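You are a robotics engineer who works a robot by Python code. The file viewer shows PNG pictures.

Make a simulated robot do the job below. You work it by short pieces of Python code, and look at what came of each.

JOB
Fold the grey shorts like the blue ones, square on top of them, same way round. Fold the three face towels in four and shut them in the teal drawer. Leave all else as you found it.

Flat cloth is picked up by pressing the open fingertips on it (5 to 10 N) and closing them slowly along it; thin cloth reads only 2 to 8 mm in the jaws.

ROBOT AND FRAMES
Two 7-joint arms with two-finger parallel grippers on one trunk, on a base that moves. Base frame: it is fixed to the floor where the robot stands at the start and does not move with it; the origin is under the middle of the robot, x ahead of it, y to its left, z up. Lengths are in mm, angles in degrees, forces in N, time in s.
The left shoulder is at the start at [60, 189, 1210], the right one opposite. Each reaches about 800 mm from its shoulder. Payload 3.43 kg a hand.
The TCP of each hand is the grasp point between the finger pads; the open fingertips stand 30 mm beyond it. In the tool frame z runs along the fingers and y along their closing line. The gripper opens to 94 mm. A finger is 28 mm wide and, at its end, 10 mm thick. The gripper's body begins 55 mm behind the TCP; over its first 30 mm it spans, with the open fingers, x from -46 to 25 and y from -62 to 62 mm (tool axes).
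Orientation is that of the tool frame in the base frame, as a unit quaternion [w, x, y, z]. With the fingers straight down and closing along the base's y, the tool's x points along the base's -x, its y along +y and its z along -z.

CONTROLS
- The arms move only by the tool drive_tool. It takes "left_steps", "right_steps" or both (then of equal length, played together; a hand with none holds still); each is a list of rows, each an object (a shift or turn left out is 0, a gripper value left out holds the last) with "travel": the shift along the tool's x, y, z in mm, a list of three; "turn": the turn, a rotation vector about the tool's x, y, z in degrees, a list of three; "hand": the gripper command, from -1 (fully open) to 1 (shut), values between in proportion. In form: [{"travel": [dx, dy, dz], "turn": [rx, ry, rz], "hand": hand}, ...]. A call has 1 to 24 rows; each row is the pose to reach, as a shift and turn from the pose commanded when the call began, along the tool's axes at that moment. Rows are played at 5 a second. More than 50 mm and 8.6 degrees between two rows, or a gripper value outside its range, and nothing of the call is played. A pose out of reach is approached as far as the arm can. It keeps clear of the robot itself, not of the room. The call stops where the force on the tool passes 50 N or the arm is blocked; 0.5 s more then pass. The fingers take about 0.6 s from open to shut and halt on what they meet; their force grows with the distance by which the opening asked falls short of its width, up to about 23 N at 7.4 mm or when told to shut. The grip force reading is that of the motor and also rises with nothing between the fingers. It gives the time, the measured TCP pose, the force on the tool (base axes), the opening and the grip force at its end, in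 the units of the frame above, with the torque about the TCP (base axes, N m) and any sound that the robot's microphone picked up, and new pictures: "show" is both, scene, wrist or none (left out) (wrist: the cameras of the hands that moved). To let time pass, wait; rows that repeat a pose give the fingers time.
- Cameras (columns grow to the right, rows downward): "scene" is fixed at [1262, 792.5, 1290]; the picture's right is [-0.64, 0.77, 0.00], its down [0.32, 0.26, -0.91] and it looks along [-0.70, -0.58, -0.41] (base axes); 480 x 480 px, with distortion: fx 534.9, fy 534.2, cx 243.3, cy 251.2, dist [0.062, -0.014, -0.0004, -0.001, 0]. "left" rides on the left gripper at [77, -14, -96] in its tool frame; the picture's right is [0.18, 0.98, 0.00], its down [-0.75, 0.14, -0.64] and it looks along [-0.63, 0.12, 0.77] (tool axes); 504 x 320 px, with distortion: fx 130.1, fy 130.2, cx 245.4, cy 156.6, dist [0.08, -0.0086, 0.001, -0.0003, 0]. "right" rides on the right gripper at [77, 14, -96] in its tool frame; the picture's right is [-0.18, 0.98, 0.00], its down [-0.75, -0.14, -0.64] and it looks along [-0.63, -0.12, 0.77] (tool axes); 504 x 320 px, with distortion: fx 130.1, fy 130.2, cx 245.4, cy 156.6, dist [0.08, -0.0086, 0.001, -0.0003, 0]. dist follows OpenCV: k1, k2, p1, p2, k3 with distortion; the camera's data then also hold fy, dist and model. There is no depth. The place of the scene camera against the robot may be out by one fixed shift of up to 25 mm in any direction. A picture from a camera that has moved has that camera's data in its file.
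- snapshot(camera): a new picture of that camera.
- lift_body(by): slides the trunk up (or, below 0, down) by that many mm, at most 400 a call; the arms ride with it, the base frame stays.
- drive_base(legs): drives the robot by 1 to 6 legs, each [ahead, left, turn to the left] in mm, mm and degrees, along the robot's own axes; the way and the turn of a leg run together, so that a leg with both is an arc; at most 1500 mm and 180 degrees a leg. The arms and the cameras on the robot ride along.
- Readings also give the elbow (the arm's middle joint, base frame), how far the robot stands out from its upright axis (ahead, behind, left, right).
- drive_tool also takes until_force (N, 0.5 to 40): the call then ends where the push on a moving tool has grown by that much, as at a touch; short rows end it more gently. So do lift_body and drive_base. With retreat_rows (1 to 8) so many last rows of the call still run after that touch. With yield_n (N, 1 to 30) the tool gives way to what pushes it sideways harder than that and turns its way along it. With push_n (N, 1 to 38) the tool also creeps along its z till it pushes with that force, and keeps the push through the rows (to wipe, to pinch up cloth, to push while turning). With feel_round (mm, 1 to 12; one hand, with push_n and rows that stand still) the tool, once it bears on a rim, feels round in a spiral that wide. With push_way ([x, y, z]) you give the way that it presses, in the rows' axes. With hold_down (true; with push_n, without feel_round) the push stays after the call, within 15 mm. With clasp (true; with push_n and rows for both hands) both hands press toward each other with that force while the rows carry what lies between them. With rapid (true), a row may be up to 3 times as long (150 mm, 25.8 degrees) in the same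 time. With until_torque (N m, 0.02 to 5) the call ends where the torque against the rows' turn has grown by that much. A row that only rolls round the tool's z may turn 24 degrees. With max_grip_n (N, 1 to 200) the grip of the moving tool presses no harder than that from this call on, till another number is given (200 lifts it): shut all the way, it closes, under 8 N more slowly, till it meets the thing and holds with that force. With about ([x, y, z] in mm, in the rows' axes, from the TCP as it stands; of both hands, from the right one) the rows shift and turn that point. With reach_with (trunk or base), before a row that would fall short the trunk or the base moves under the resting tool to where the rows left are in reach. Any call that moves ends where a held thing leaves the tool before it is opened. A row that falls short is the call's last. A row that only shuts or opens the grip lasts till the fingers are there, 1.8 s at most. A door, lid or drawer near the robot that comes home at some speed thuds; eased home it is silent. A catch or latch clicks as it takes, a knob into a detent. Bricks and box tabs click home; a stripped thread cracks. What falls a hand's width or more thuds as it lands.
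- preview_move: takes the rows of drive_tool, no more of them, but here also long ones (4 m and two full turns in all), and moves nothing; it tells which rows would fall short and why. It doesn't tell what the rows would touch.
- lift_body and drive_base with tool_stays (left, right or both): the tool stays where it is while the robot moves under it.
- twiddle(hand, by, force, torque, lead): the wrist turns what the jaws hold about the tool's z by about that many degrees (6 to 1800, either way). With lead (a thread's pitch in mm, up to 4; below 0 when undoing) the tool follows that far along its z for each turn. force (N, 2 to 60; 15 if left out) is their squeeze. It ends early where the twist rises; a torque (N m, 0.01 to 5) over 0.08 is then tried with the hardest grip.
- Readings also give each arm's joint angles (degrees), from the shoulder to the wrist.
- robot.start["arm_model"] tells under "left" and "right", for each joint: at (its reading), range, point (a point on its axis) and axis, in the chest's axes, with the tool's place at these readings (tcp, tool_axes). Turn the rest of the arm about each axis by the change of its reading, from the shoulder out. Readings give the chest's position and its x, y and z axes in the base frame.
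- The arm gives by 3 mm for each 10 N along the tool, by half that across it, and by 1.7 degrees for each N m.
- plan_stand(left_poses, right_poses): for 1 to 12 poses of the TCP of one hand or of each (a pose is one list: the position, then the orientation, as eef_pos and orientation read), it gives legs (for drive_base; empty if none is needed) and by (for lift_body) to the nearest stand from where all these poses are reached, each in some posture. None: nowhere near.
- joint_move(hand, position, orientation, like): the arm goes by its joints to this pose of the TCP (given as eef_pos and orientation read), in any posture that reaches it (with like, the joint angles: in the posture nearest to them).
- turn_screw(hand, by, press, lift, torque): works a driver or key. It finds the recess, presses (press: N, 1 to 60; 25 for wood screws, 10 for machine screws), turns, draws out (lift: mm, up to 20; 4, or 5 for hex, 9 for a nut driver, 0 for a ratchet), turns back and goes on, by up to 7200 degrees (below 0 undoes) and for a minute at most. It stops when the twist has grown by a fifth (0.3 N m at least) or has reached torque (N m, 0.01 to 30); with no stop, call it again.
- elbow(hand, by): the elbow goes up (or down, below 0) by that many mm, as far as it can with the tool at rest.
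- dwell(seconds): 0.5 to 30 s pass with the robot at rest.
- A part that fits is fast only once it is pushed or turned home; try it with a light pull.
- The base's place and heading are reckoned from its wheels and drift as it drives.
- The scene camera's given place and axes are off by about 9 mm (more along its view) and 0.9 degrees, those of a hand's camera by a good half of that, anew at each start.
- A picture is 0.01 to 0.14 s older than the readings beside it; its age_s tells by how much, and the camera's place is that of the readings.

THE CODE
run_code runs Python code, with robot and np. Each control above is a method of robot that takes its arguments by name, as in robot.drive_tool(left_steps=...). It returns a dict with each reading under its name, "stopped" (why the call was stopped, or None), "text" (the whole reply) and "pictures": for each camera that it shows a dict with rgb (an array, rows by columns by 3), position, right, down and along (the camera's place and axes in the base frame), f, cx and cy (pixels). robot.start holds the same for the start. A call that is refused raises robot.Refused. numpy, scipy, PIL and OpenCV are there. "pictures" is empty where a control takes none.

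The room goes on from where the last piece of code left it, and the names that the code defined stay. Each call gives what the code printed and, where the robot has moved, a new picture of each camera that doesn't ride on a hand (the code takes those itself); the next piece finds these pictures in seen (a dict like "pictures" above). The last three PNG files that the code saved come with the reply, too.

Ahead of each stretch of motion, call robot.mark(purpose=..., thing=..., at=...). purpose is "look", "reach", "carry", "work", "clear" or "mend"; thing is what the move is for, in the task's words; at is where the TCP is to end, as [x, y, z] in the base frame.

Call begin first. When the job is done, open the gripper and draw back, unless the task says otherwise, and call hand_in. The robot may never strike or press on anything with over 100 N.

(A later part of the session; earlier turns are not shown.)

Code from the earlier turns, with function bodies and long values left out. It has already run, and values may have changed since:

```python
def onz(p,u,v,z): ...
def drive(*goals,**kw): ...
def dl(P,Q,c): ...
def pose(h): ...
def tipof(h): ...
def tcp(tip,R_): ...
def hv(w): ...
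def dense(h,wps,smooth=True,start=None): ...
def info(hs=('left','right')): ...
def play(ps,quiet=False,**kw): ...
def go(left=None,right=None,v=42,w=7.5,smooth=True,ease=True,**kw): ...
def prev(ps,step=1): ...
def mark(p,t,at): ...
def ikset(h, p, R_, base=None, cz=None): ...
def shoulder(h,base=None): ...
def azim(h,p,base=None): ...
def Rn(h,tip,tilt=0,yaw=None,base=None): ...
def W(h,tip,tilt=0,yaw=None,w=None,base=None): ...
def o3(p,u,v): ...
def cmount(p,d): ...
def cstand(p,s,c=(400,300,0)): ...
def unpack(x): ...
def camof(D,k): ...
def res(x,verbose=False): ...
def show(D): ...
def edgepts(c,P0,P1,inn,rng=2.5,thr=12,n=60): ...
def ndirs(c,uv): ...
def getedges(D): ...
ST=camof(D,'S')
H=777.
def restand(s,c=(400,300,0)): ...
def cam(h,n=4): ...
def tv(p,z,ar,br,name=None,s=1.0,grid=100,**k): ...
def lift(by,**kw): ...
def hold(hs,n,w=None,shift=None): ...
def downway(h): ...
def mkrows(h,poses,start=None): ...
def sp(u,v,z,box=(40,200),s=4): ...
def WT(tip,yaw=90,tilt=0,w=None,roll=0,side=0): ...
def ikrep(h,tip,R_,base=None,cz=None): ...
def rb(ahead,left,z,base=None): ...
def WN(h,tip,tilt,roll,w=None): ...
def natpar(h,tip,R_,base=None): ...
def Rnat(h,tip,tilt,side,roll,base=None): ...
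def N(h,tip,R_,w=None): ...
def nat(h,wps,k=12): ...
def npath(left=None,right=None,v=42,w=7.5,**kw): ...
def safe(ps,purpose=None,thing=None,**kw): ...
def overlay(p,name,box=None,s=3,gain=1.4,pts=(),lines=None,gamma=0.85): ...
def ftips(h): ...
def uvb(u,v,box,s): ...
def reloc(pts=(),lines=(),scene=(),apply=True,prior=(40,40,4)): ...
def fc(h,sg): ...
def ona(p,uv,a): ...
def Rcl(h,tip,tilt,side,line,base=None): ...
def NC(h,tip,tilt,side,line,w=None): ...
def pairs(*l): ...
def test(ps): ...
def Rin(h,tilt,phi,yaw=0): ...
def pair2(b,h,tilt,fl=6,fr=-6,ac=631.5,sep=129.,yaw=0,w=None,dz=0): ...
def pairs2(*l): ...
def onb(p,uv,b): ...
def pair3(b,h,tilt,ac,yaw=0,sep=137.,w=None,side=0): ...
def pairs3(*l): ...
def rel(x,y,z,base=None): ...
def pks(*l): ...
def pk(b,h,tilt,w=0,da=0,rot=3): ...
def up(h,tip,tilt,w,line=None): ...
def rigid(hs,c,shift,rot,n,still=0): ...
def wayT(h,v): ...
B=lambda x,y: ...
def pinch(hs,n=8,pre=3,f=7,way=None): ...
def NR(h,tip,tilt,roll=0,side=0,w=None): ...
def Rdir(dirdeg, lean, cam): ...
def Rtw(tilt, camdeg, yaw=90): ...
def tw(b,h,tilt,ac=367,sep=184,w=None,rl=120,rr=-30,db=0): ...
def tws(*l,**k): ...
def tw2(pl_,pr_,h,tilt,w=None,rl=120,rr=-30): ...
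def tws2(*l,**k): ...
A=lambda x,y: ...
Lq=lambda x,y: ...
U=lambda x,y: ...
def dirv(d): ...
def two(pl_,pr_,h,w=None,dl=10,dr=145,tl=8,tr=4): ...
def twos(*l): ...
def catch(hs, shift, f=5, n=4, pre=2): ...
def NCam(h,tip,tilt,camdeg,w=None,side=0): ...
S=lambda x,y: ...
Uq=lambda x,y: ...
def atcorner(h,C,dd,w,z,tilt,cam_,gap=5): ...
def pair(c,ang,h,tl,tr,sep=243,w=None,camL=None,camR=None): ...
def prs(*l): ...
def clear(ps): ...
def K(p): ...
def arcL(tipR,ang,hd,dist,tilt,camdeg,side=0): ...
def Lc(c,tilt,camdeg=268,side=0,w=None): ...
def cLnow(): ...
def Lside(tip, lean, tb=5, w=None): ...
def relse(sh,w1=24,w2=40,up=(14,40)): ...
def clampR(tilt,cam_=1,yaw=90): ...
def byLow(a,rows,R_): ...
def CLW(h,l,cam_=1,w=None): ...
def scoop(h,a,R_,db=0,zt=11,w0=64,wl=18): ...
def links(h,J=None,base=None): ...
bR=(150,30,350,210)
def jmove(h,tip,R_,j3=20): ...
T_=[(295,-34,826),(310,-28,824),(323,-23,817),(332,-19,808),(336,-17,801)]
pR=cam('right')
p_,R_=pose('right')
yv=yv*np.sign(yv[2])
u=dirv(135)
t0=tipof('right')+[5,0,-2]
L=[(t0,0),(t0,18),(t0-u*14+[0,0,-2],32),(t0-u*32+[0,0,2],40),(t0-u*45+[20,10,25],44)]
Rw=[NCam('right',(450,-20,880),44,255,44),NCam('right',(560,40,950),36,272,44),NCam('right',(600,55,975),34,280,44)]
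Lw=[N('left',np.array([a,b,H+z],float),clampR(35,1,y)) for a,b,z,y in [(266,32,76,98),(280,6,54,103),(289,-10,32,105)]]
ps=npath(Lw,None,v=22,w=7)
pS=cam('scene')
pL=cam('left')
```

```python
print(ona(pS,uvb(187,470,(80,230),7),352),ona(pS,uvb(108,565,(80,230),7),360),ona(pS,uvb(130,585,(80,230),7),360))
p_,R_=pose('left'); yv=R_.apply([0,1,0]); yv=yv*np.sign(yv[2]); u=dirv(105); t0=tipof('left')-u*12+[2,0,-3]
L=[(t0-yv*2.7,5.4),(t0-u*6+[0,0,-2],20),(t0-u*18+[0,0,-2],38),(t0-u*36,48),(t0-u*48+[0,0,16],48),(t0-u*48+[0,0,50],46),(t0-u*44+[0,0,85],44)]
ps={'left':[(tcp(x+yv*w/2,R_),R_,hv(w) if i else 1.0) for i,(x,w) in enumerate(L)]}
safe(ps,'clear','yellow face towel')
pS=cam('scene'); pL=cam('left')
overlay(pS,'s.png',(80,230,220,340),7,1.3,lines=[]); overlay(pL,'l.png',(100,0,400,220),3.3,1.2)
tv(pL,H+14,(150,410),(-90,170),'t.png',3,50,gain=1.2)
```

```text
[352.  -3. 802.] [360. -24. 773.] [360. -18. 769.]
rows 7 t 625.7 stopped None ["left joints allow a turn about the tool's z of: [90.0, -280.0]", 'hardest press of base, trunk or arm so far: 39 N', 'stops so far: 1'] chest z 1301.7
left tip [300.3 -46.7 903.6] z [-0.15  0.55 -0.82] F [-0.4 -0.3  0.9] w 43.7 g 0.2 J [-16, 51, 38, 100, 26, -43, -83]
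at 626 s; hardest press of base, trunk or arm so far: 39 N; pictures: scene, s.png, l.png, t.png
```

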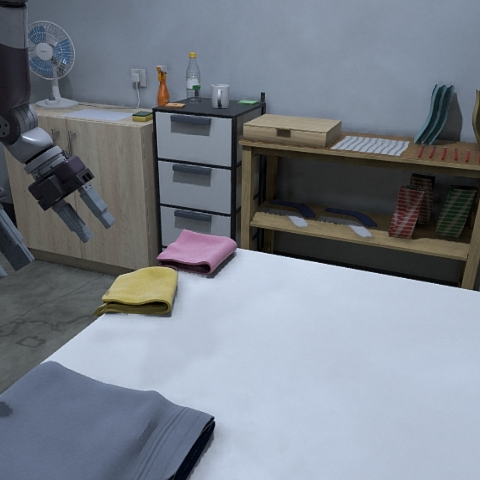

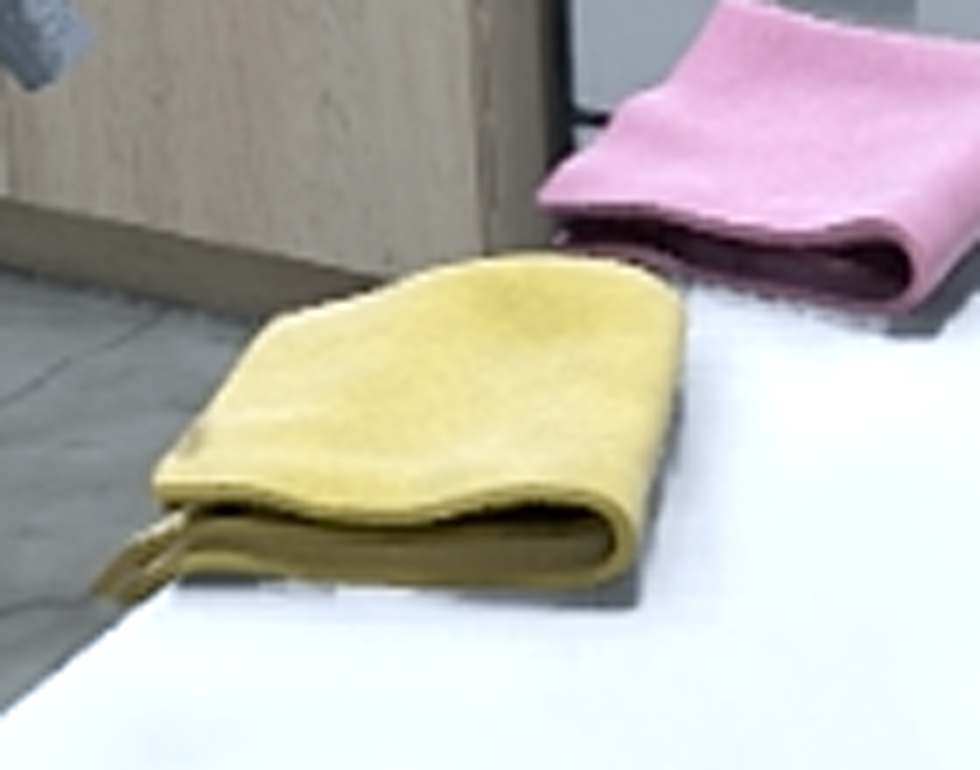

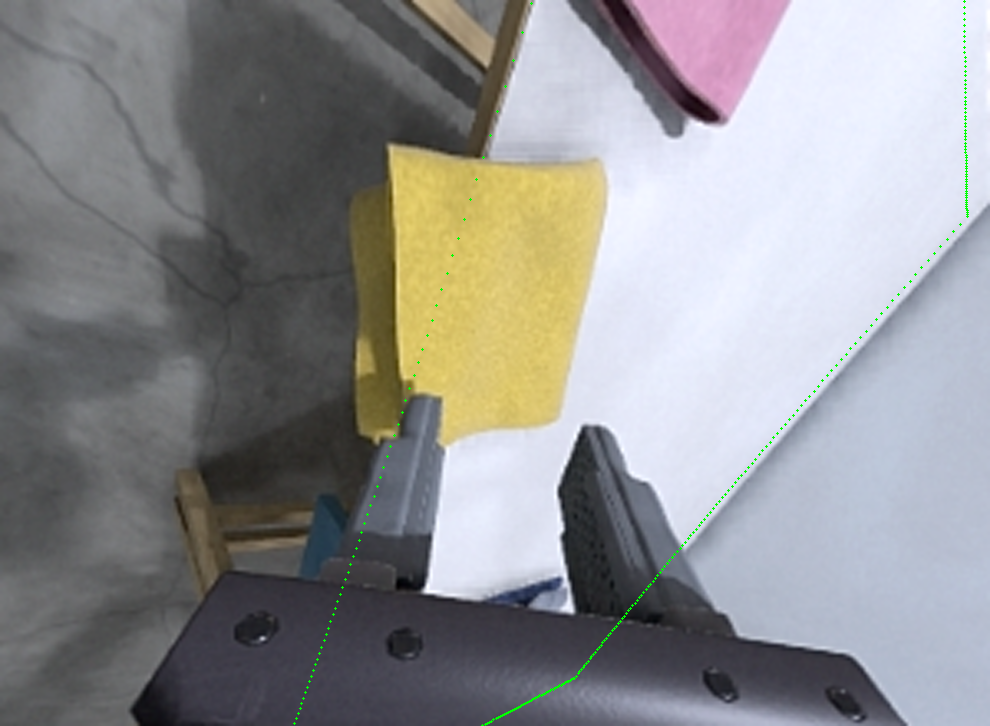

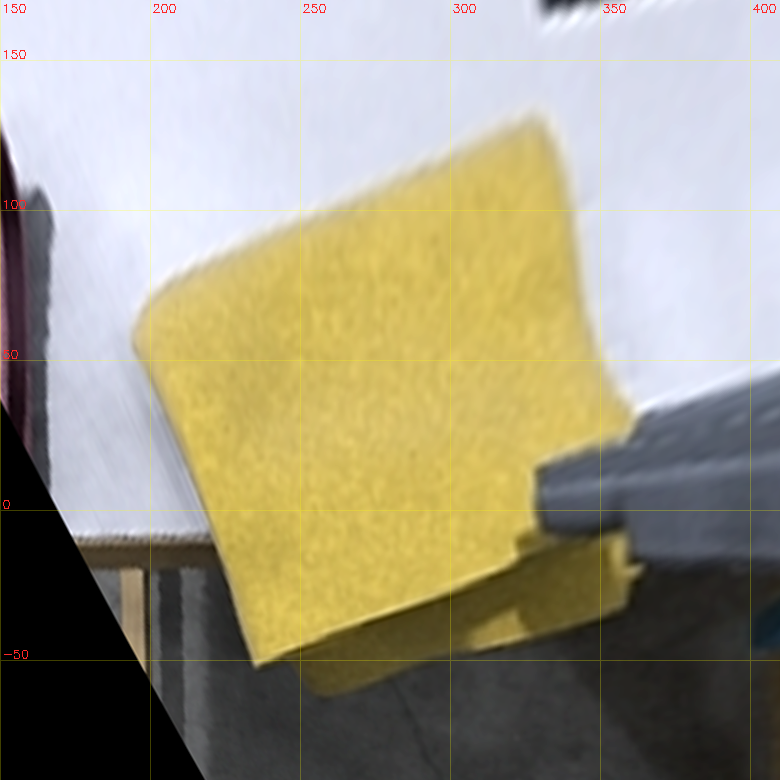

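```python
a0=cam('scene',6); l0=cam('left',6); robot.dwell(seconds=4); a1=cam('scene',6); l1=cam('left',6)
def ymask(p):
    x=np.asarray(p['rgb']).astype(float); return (x[...,0]>1.25*x[...,2])&(x[...,1]>1.2*x[...,2])&(x[...,0]<1.35*x[...,1])
for A_,B_,bx in[(a0,a1,(85,255,190,325)),(l0,l1,(195,30,295,130))]:
    for P_ in (A_,B_):
        m=ymask(P_)[bx[1]:bx[3],bx[0]:bx[2]]; yy,xx=np.nonzero(m); print(m.sum(),xx.mean().round(2),yy.mean().round(2))
overlay(a1,'s.png',(80,230,220,340),7,1.3,lines=[])
```

```text
2889 56.02 36.45
2880 56.05 36.4
5744 46.77 55.49
5789 46.72 55.19
at 630 s; hardest press of base, trunk or arm so far: 39 N; pictures: scene, s.png
```

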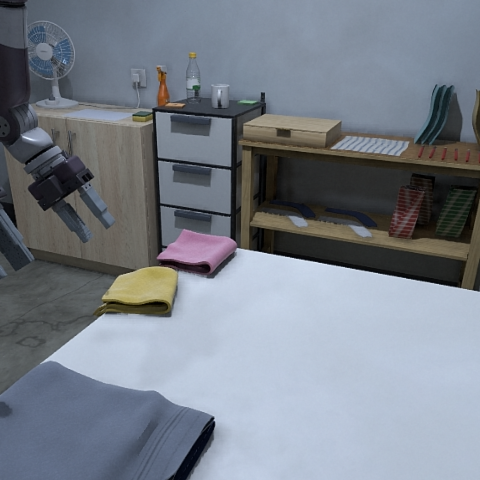

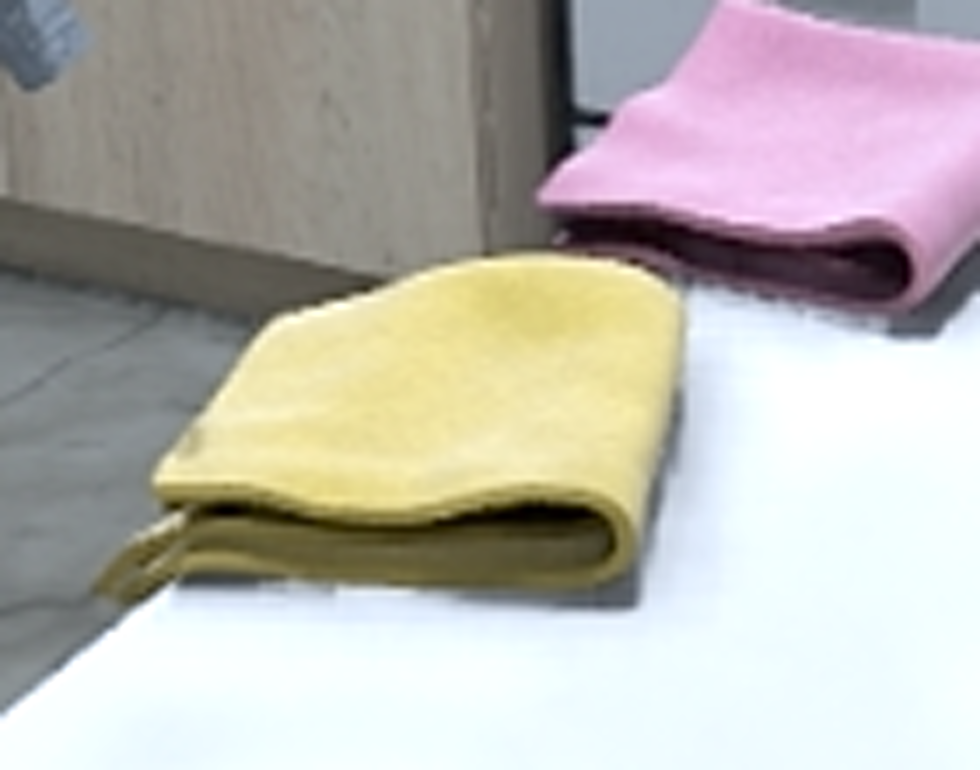

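```python
pL=cam('left'); pR=cam('right')
overlay(pL,'l.png',None,2,1.5,lines=[((445,-760,0),(1850,-760,0)),((445,-200,0),(1850,-200,0)),((1850,-760,0),(1850,-200,0))]); overlay(pR,'r.png',None,2,1.2)
print(ST['position'])
```

```text
[1047.50696012  533.24148442 1276.57701962]
at 630 s; hardest press of base, trunk or arm so far: 39 N; pictures: l.png, r.png
```

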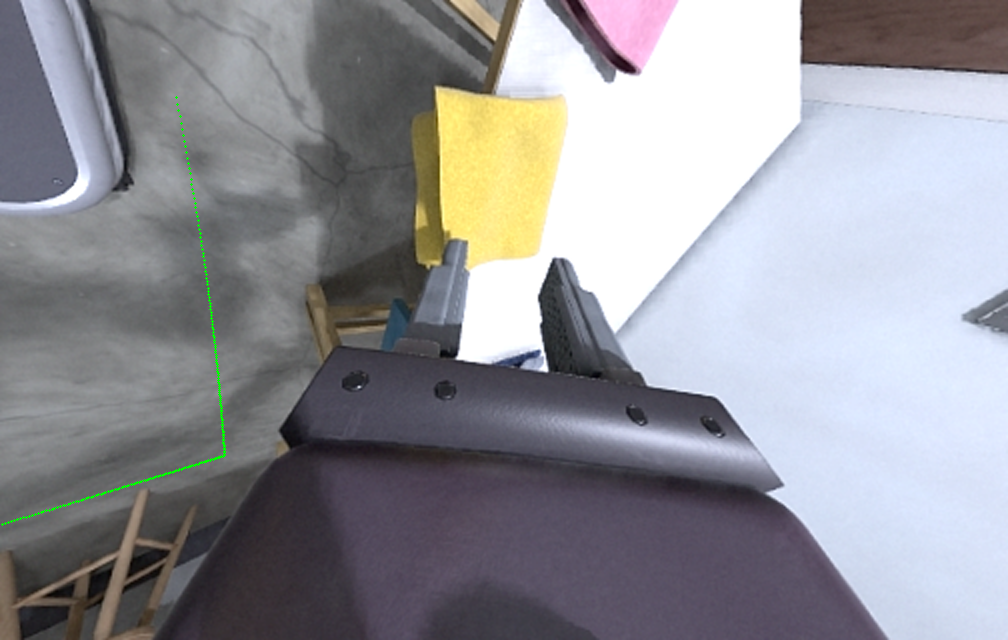

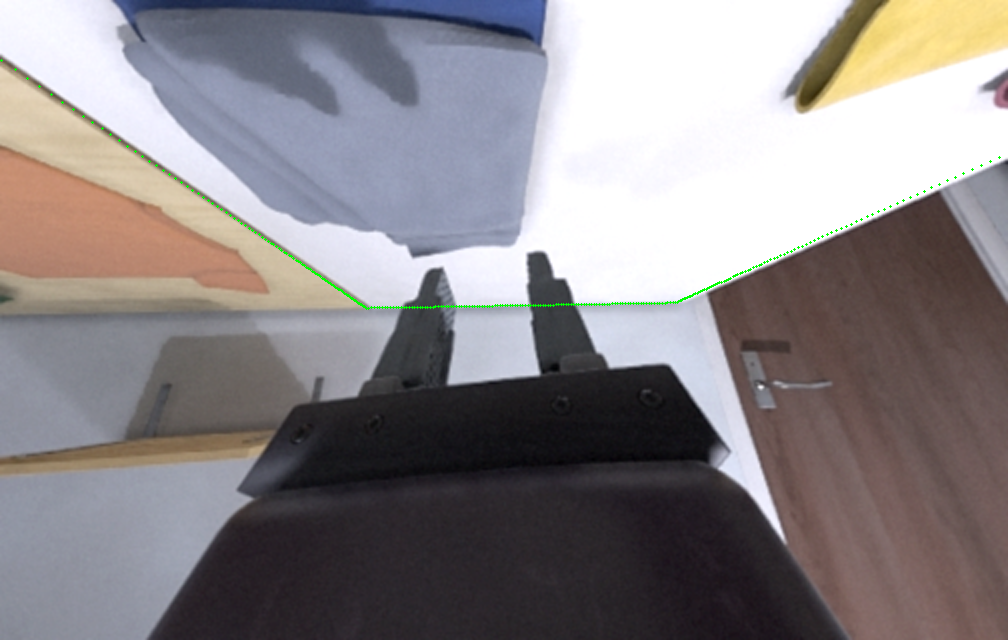

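```python
mark('reach','third face towel',(1660,170,1000))
drive((1500,-390,90)); info()
pL=cam('left'); pR=cam('right')
overlay(pL,'l.png',None,2,1.3,lines=[((963,0,H),(2400,0,H)),((963,703,H),(2400,703,H))]); overlay(pR,'r.png',None,2,1.3,lines=[((963,0,H),(2400,0,H)),((963,703,H),(2400,703,H))])
tv(pR,H+10,(1300,2400),(100,720),'t.png',0.9,100,gain=1.3)
```

```text
legs [[ 1.1620e+02 -1.0552e+03 -1.0000e-01]] stopped None base [1500.4 -382.7   90.5]
left tip [1351.6   73.6  903.6] z [-0.15  0.55 -0.82] F [-0.3 -0.6  0.9] w 43.7 g 0.0 J [-16, 51, 38, 100, 26, -43, -83]
right tip [1649.8  177.3  975.9] z [-0.04  0.56 -0.83] F [-1.3 -0.4  0.2] w 43.5 g 0.1 J [-4, 28, 61, 69, 2, -12, -9]
at 635 s; hardest press of base, trunk or arm so far: 39 N; pictures: scene, l.png, r.png, t.png
```

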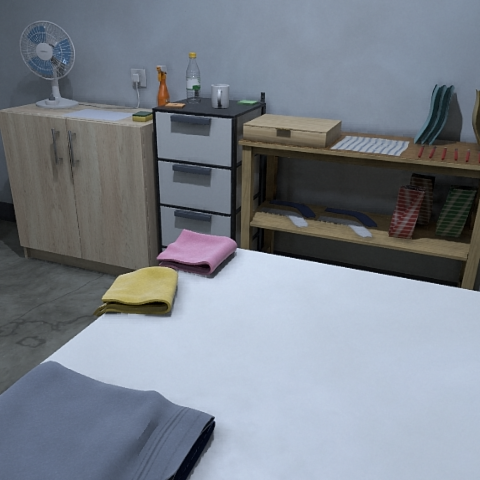

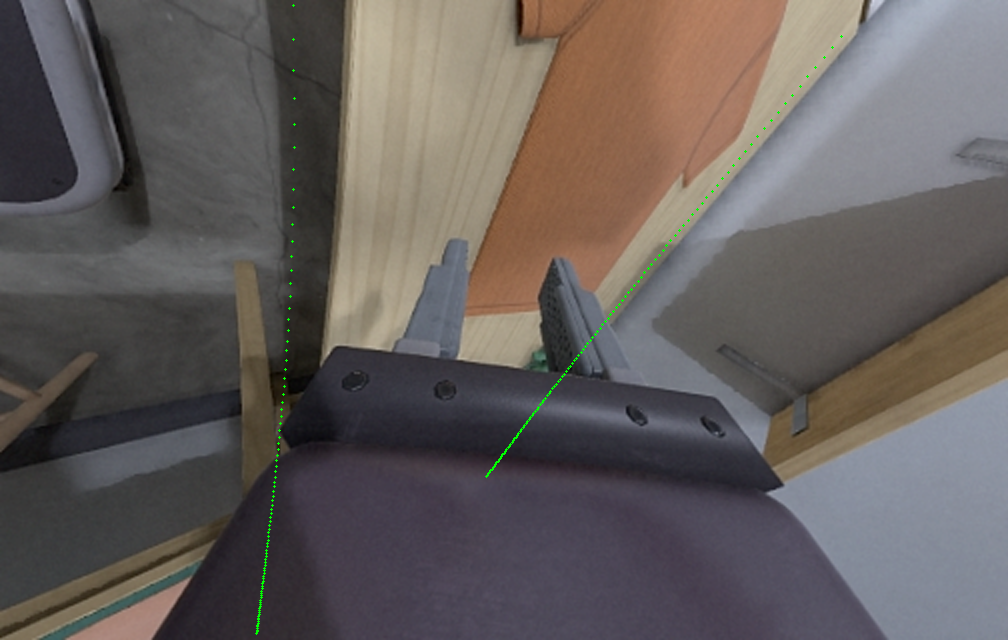

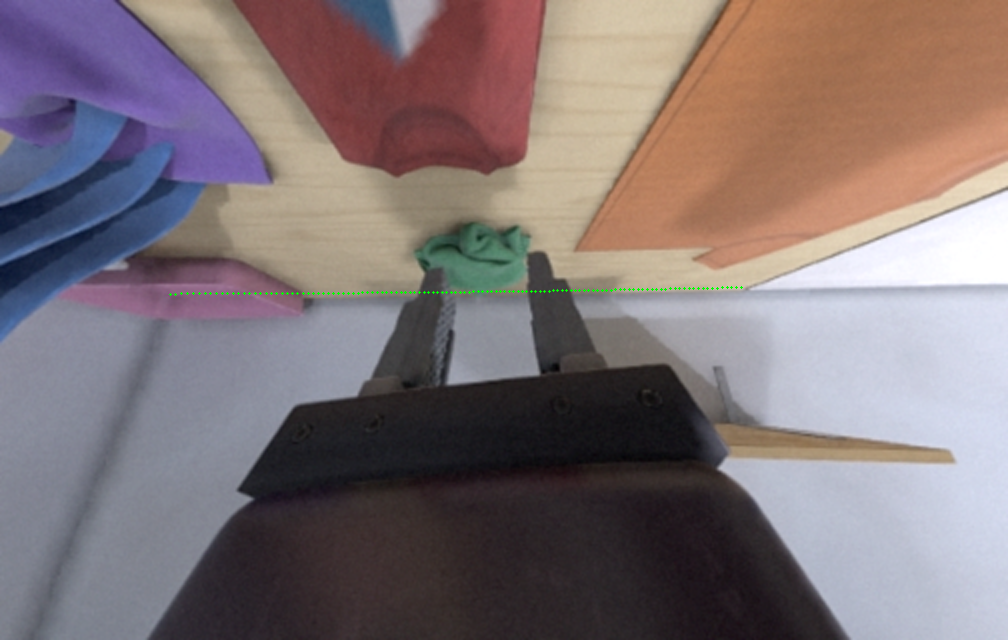

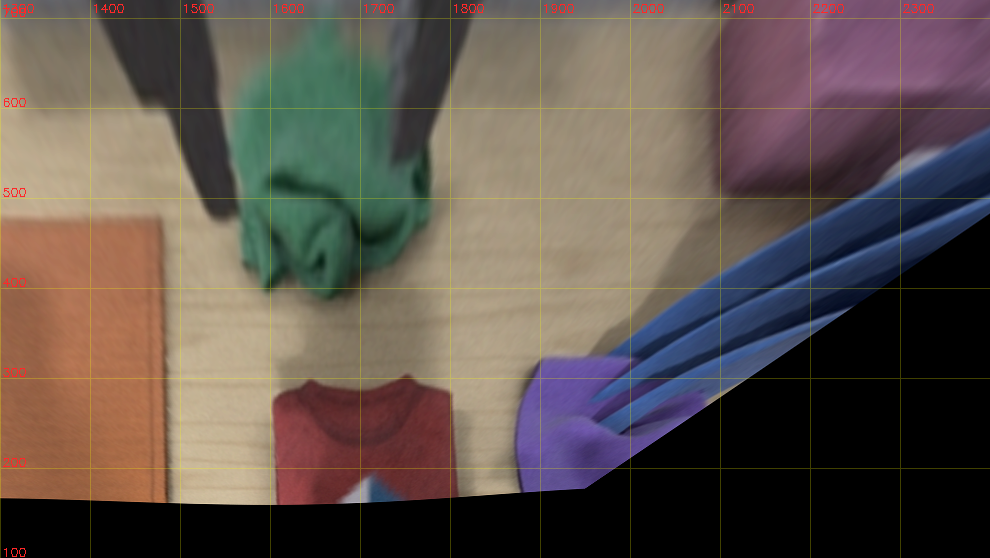

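```python
pR=cam('right',8)
overlay(pR,'r.png',(195,95,280,160),11,1.5,lines=[]); overlay(pR,'r2.png',(0,0,170,180),6,1.5,lines=[])
tv(pR,H+5,(1800,2300),(50,450),'t.png',2,50,gain=1.5)
```

```text
at 635 s; hardest press of base, trunk or arm so far: 39 N; pictures: r.png, r2.png, t.png
```

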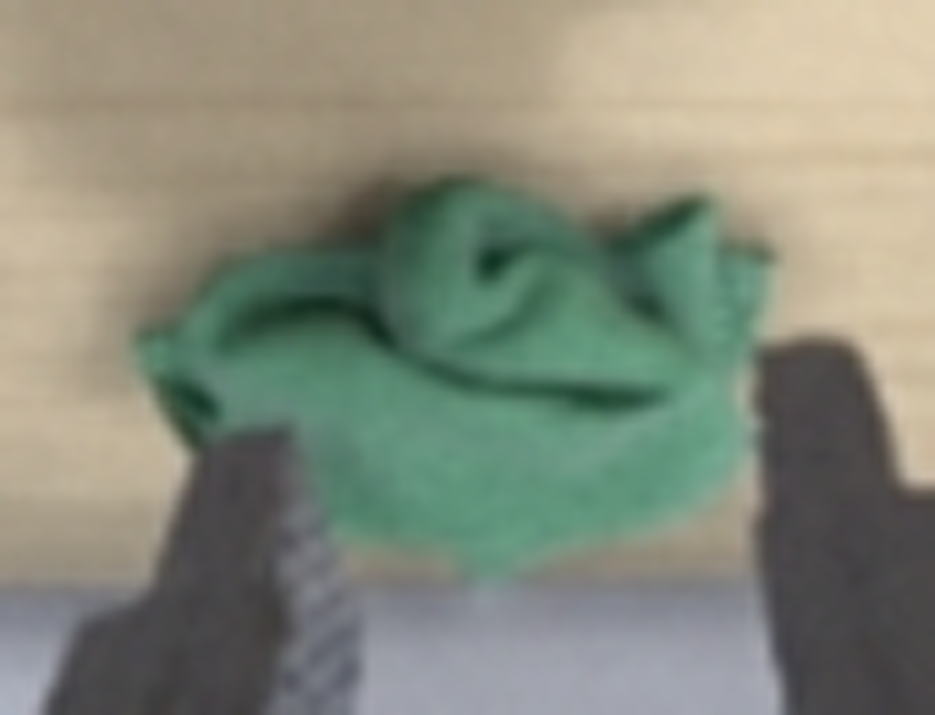

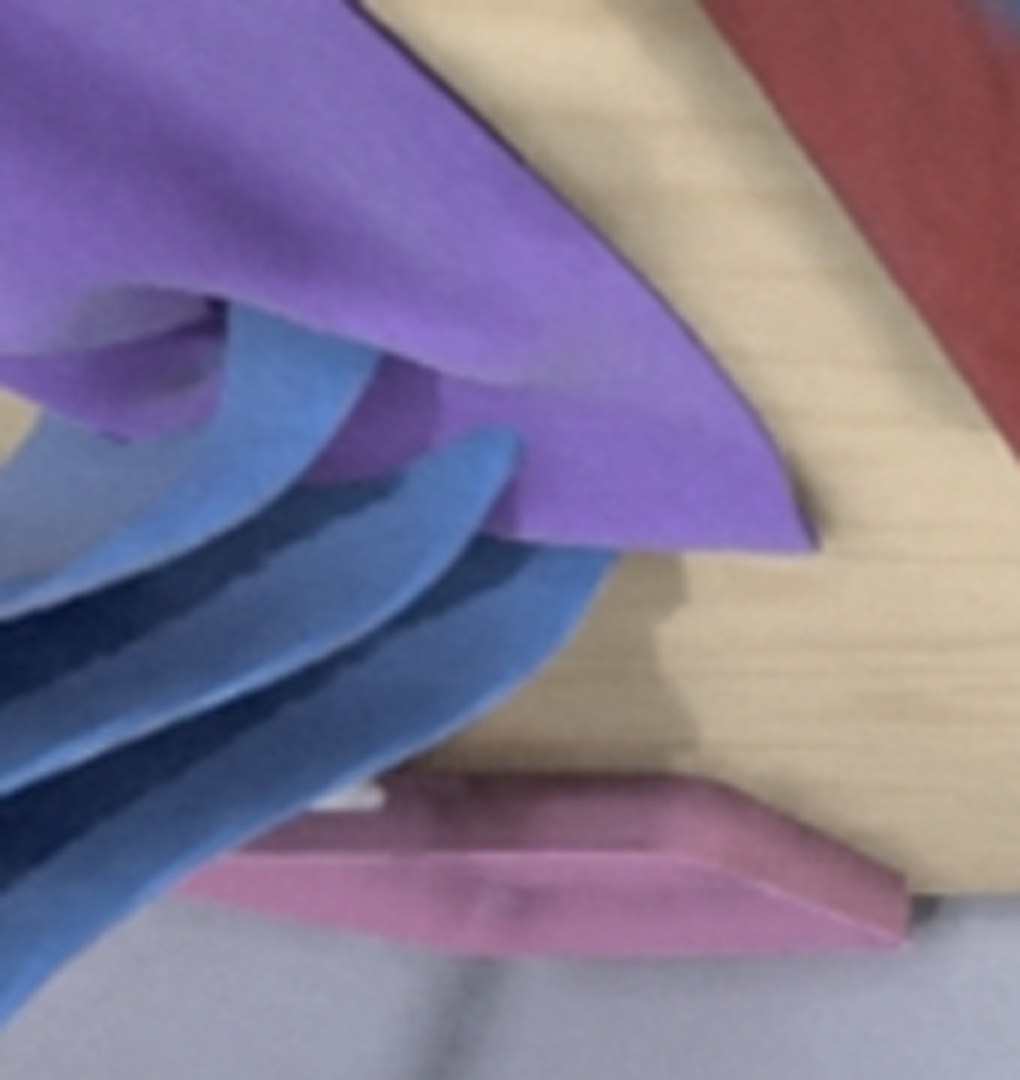

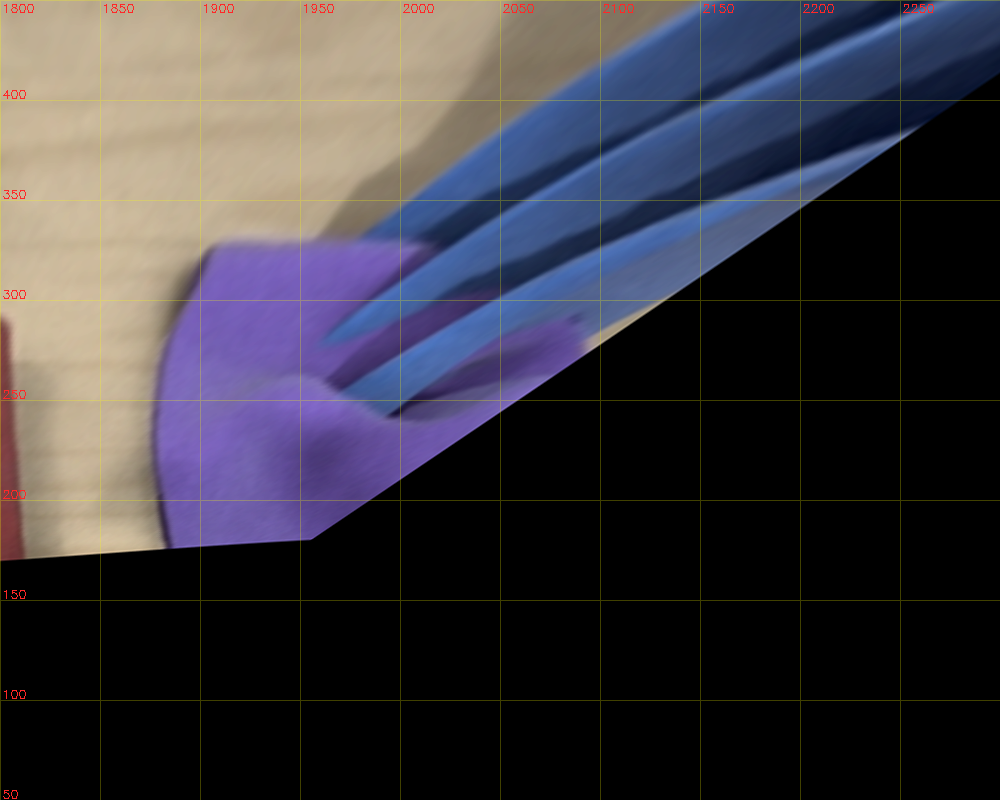

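```python
pR_a=pR
ps=npath(None,[NCam('right',(1835,190,985),12,215,60)],v=36,w=8); safe(ps,'look','third face towel')
pR=cam('right',8); overlay(pR,'r.png',None,2,1.4,lines=[])
tv(pR,H+5,(1700,2300),(-50,500),'t.png',1.7,50,gain=1.5)
```

```text
rows 10 t 638.7 stopped None ["right joints allow a turn about the tool's z of: [130.0, -210.0]", 'hardest press of base, trunk or arm so far: 39 N', 'stops so far: 1'] chest z 1301.9
right tip [1835.5  190.7  984.2] z [ 0.05  0.2  -0.98] F [-1.  -0.5  0. ] w 60.5 g 0.1 J [16, 50, 27, 64, 0, 27, 39]
at 639 s; hardest press of base, trunk or arm so far: 39 N; pictures: scene, r.png, t.png
```

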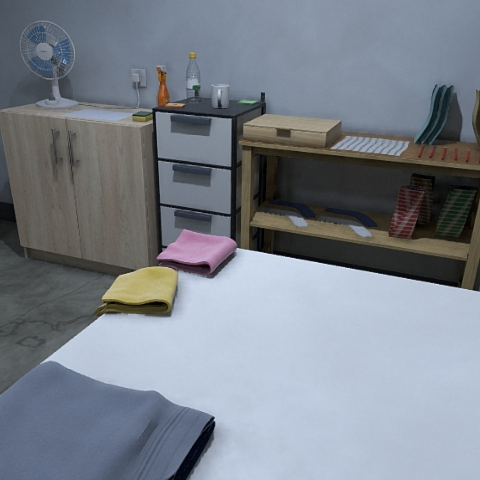

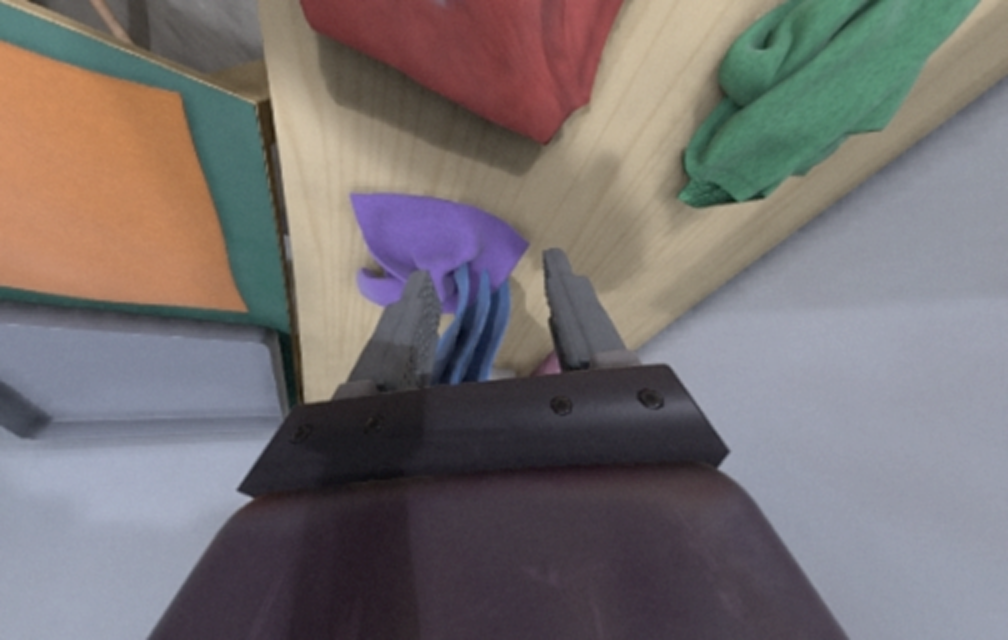

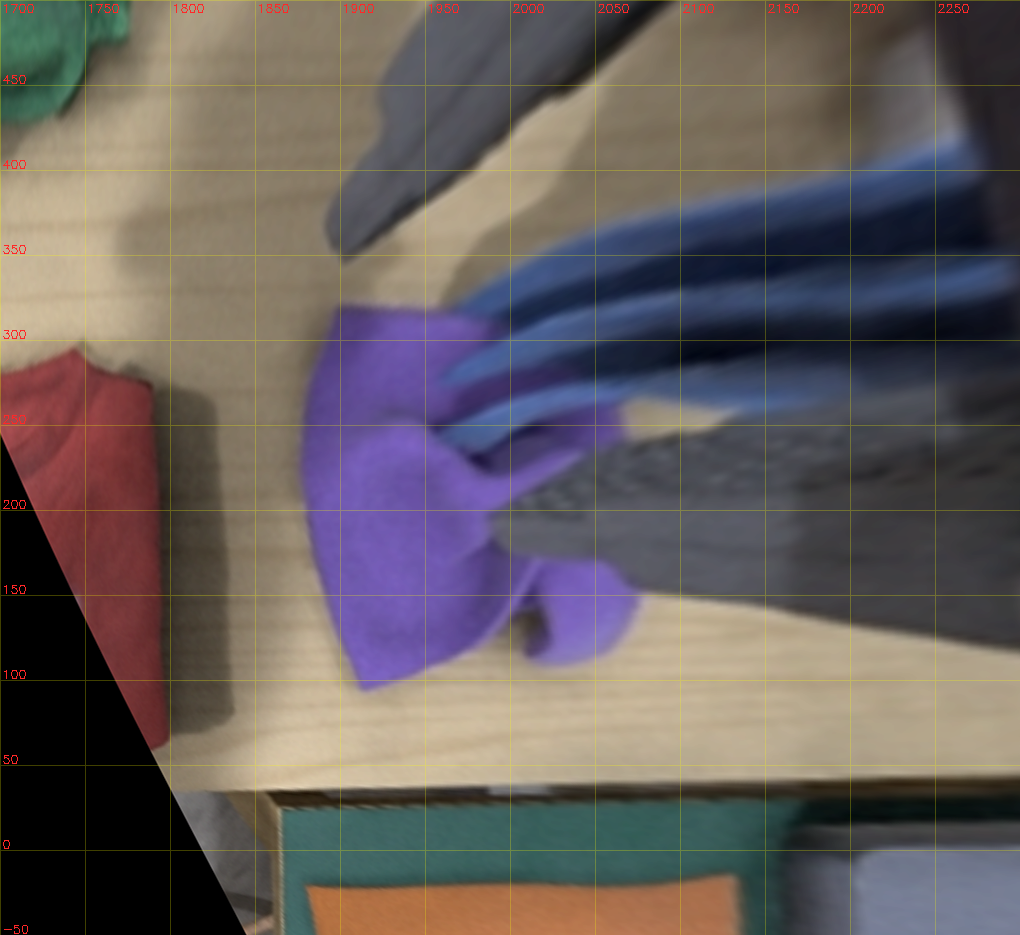

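```python
overlay(pR,'r.png',(325,0,504,115),5.5,1.5,lines=[]); overlay(pR,'r2.png',(160,80,280,170),8,1.4,lines=[])
tv(pR,H+3,(1750,2500),(-600,150),'t.png',1.3,50,gain=1.3)
```

```text
at 639 s; hardest press of base, trunk or arm so far: 39 N; pictures: r.png, r2.png, t.png
```

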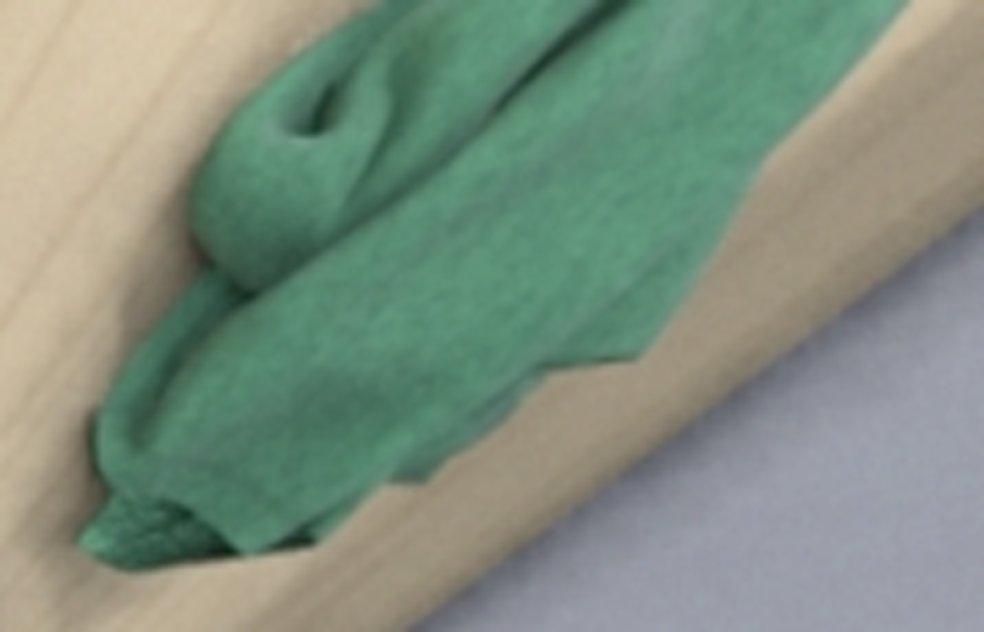

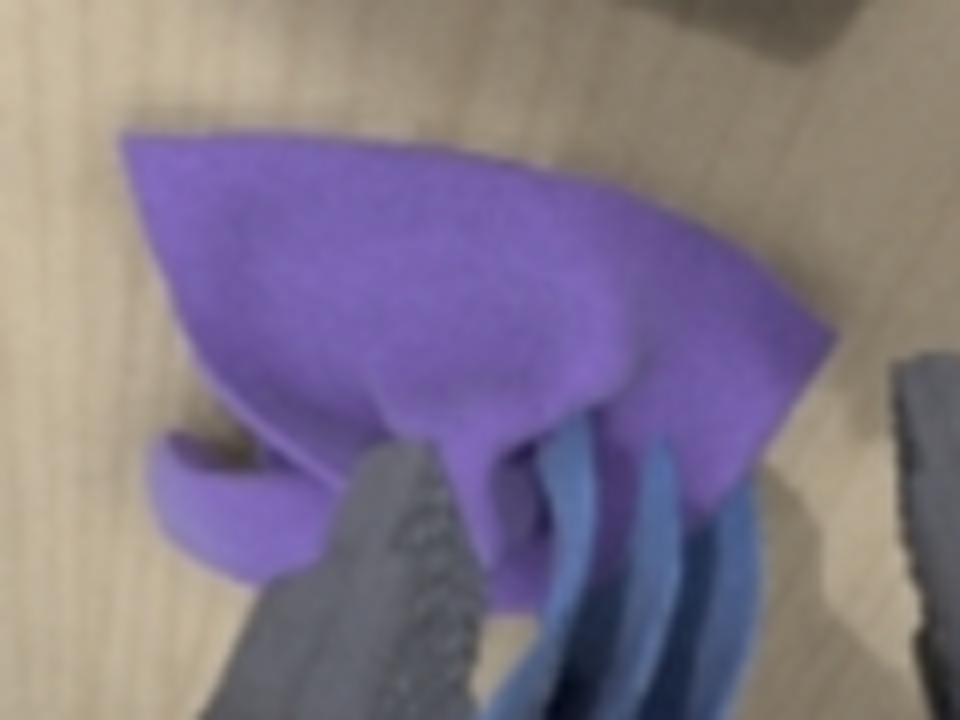

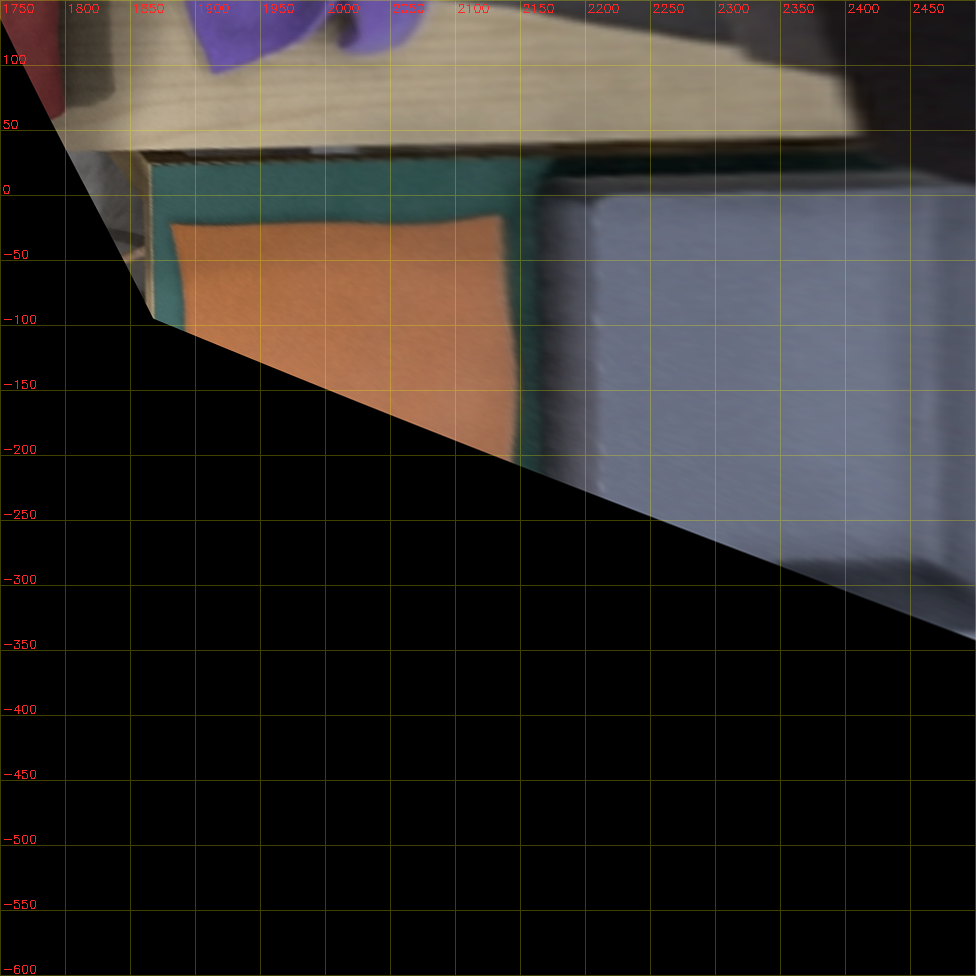

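```python
pR_b=pR
ps=npath(None,[NCam('right',(1850,40,975),8,150,80)],v=36,w=8); print(test(ps)); safe(ps,'look','third face towel')
pR=cam('right',8); overlay(pR,'r.png',None,2,1.4,lines=[])
tv(pR,H+3,(1700,2600),(-800,400),'t.png',0.85,100,gain=1.3)
```

```text
every row is in reach
rows 9 t 640.9 stopped None ["right joints allow a turn about the tool's z of: [70.0, -270.0]", 'hardest press of base, trunk or arm so far: 39 N', 'stops so far: 1'] chest z 1301.9
right tip [1849.2   39.2  974.6] z [ 0.06  0.13 -0.99] F [-0.3  0.1  0.5] w 78.4 g 0.0 J [24, 30, 41, 90, 0, 10, 96]
at 641 s; hardest press of base, trunk or arm so far: 39 N; pictures: scene, r.png, t.png
```

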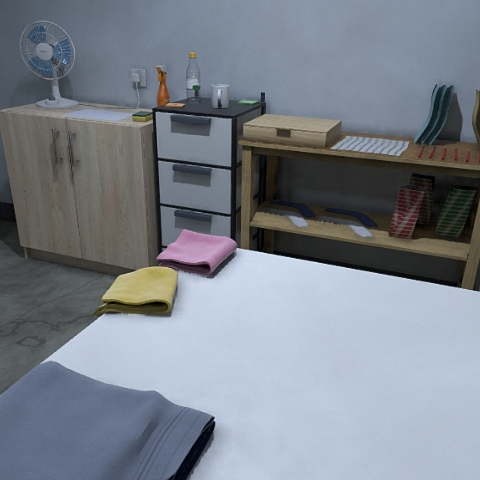

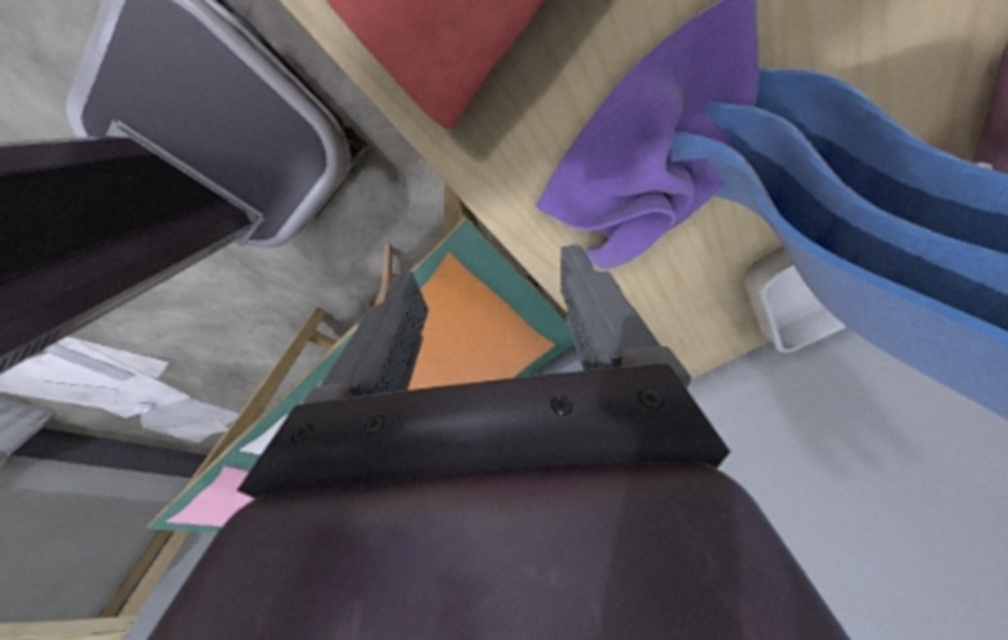

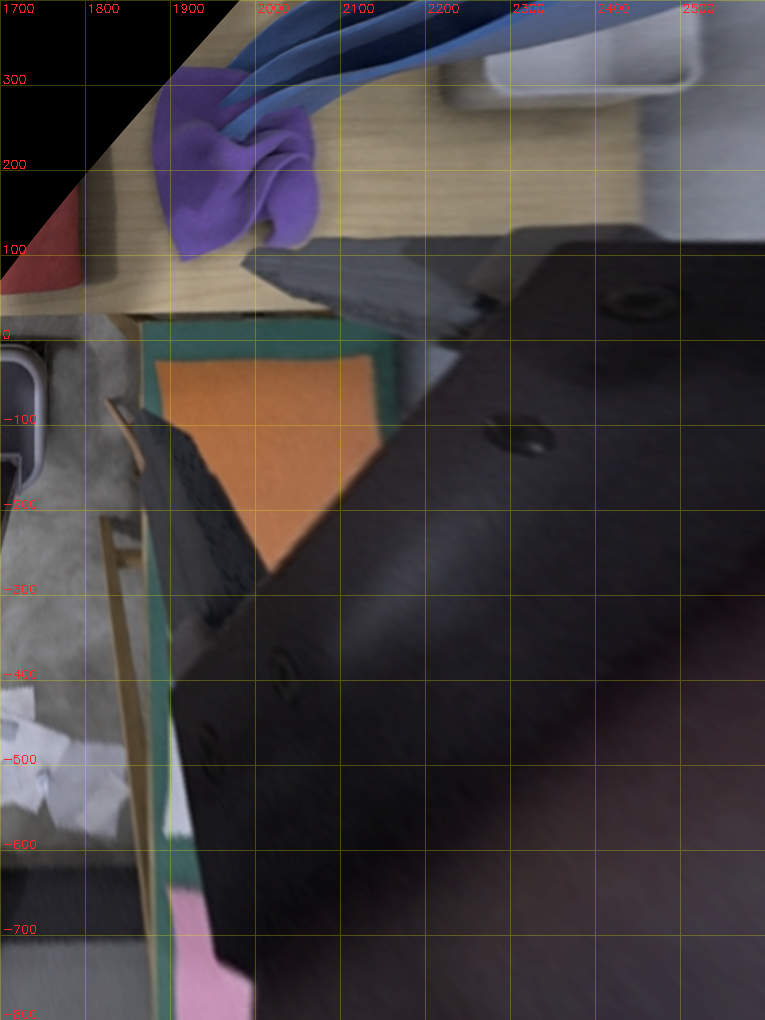

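```python
pR_c=pR
Rw=[NR('right',(1890,10,935),28,45,0,80),NR('right',(1925,-25,852),52,0,0,80)]
print(natpar('right',tipof('right'),pose('right')[1]))
ps=npath(None,Rw,v=36,w=8); print(len(ps['right']),test(ps), min((p+R_.apply([77,14,-96]))[2] for p,R_,g in ps['right']))
print(ikrep('right',Rw[-1][0],ps['right'][-1][1]))
```

```text
(np.float64(8.256817891869877), np.float64(0.00948268003513261), np.float64(96.22120458853963))
13 every row is in reach 868.8965178633154
j1 39 j2 46..106 j5 0..0 j6 -86..-59 j7 0..0
at 641 s; hardest press of base, trunk or arm so far: 39 N; pictures: scene
```

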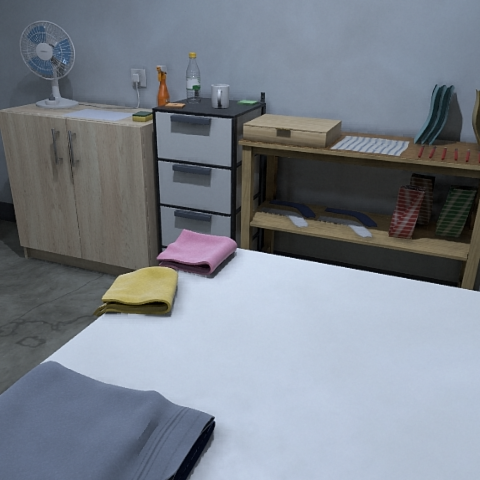

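```python
safe(ps,'look','third face towel'); print(links('right'))
pR=cam('right',10); overlay(pR,'r.png',None,2,1.3,lines=[])
overlay(pR,'r2.png',(20,0,280,150),4,1.3,lines=[])
```

```text
rows 13 t 644.0 stopped None ["right joints allow a turn about the tool's z of: [170.0, -170.0]", 'hardest press of base, trunk or arm so far: 39 N', 'stops so far: 1'] chest z 1301.9
right tip [1925.6  -24.9  852.4] z [ 0.49  0.62 -0.61] F [-1.3 -1.7  1.2] w 78.4 g 0.0 J [39, 51, 82, 60, -1, -64, 0]
[[  60. -189.    0.]
 [ 155. -267.  101.]
 [ 227. -326.  -32.]
 [ 209. -311. -304.]]
at 644 s; hardest press of base, trunk or arm so far: 39 N; pictures: scene, r.png, r2.png
```

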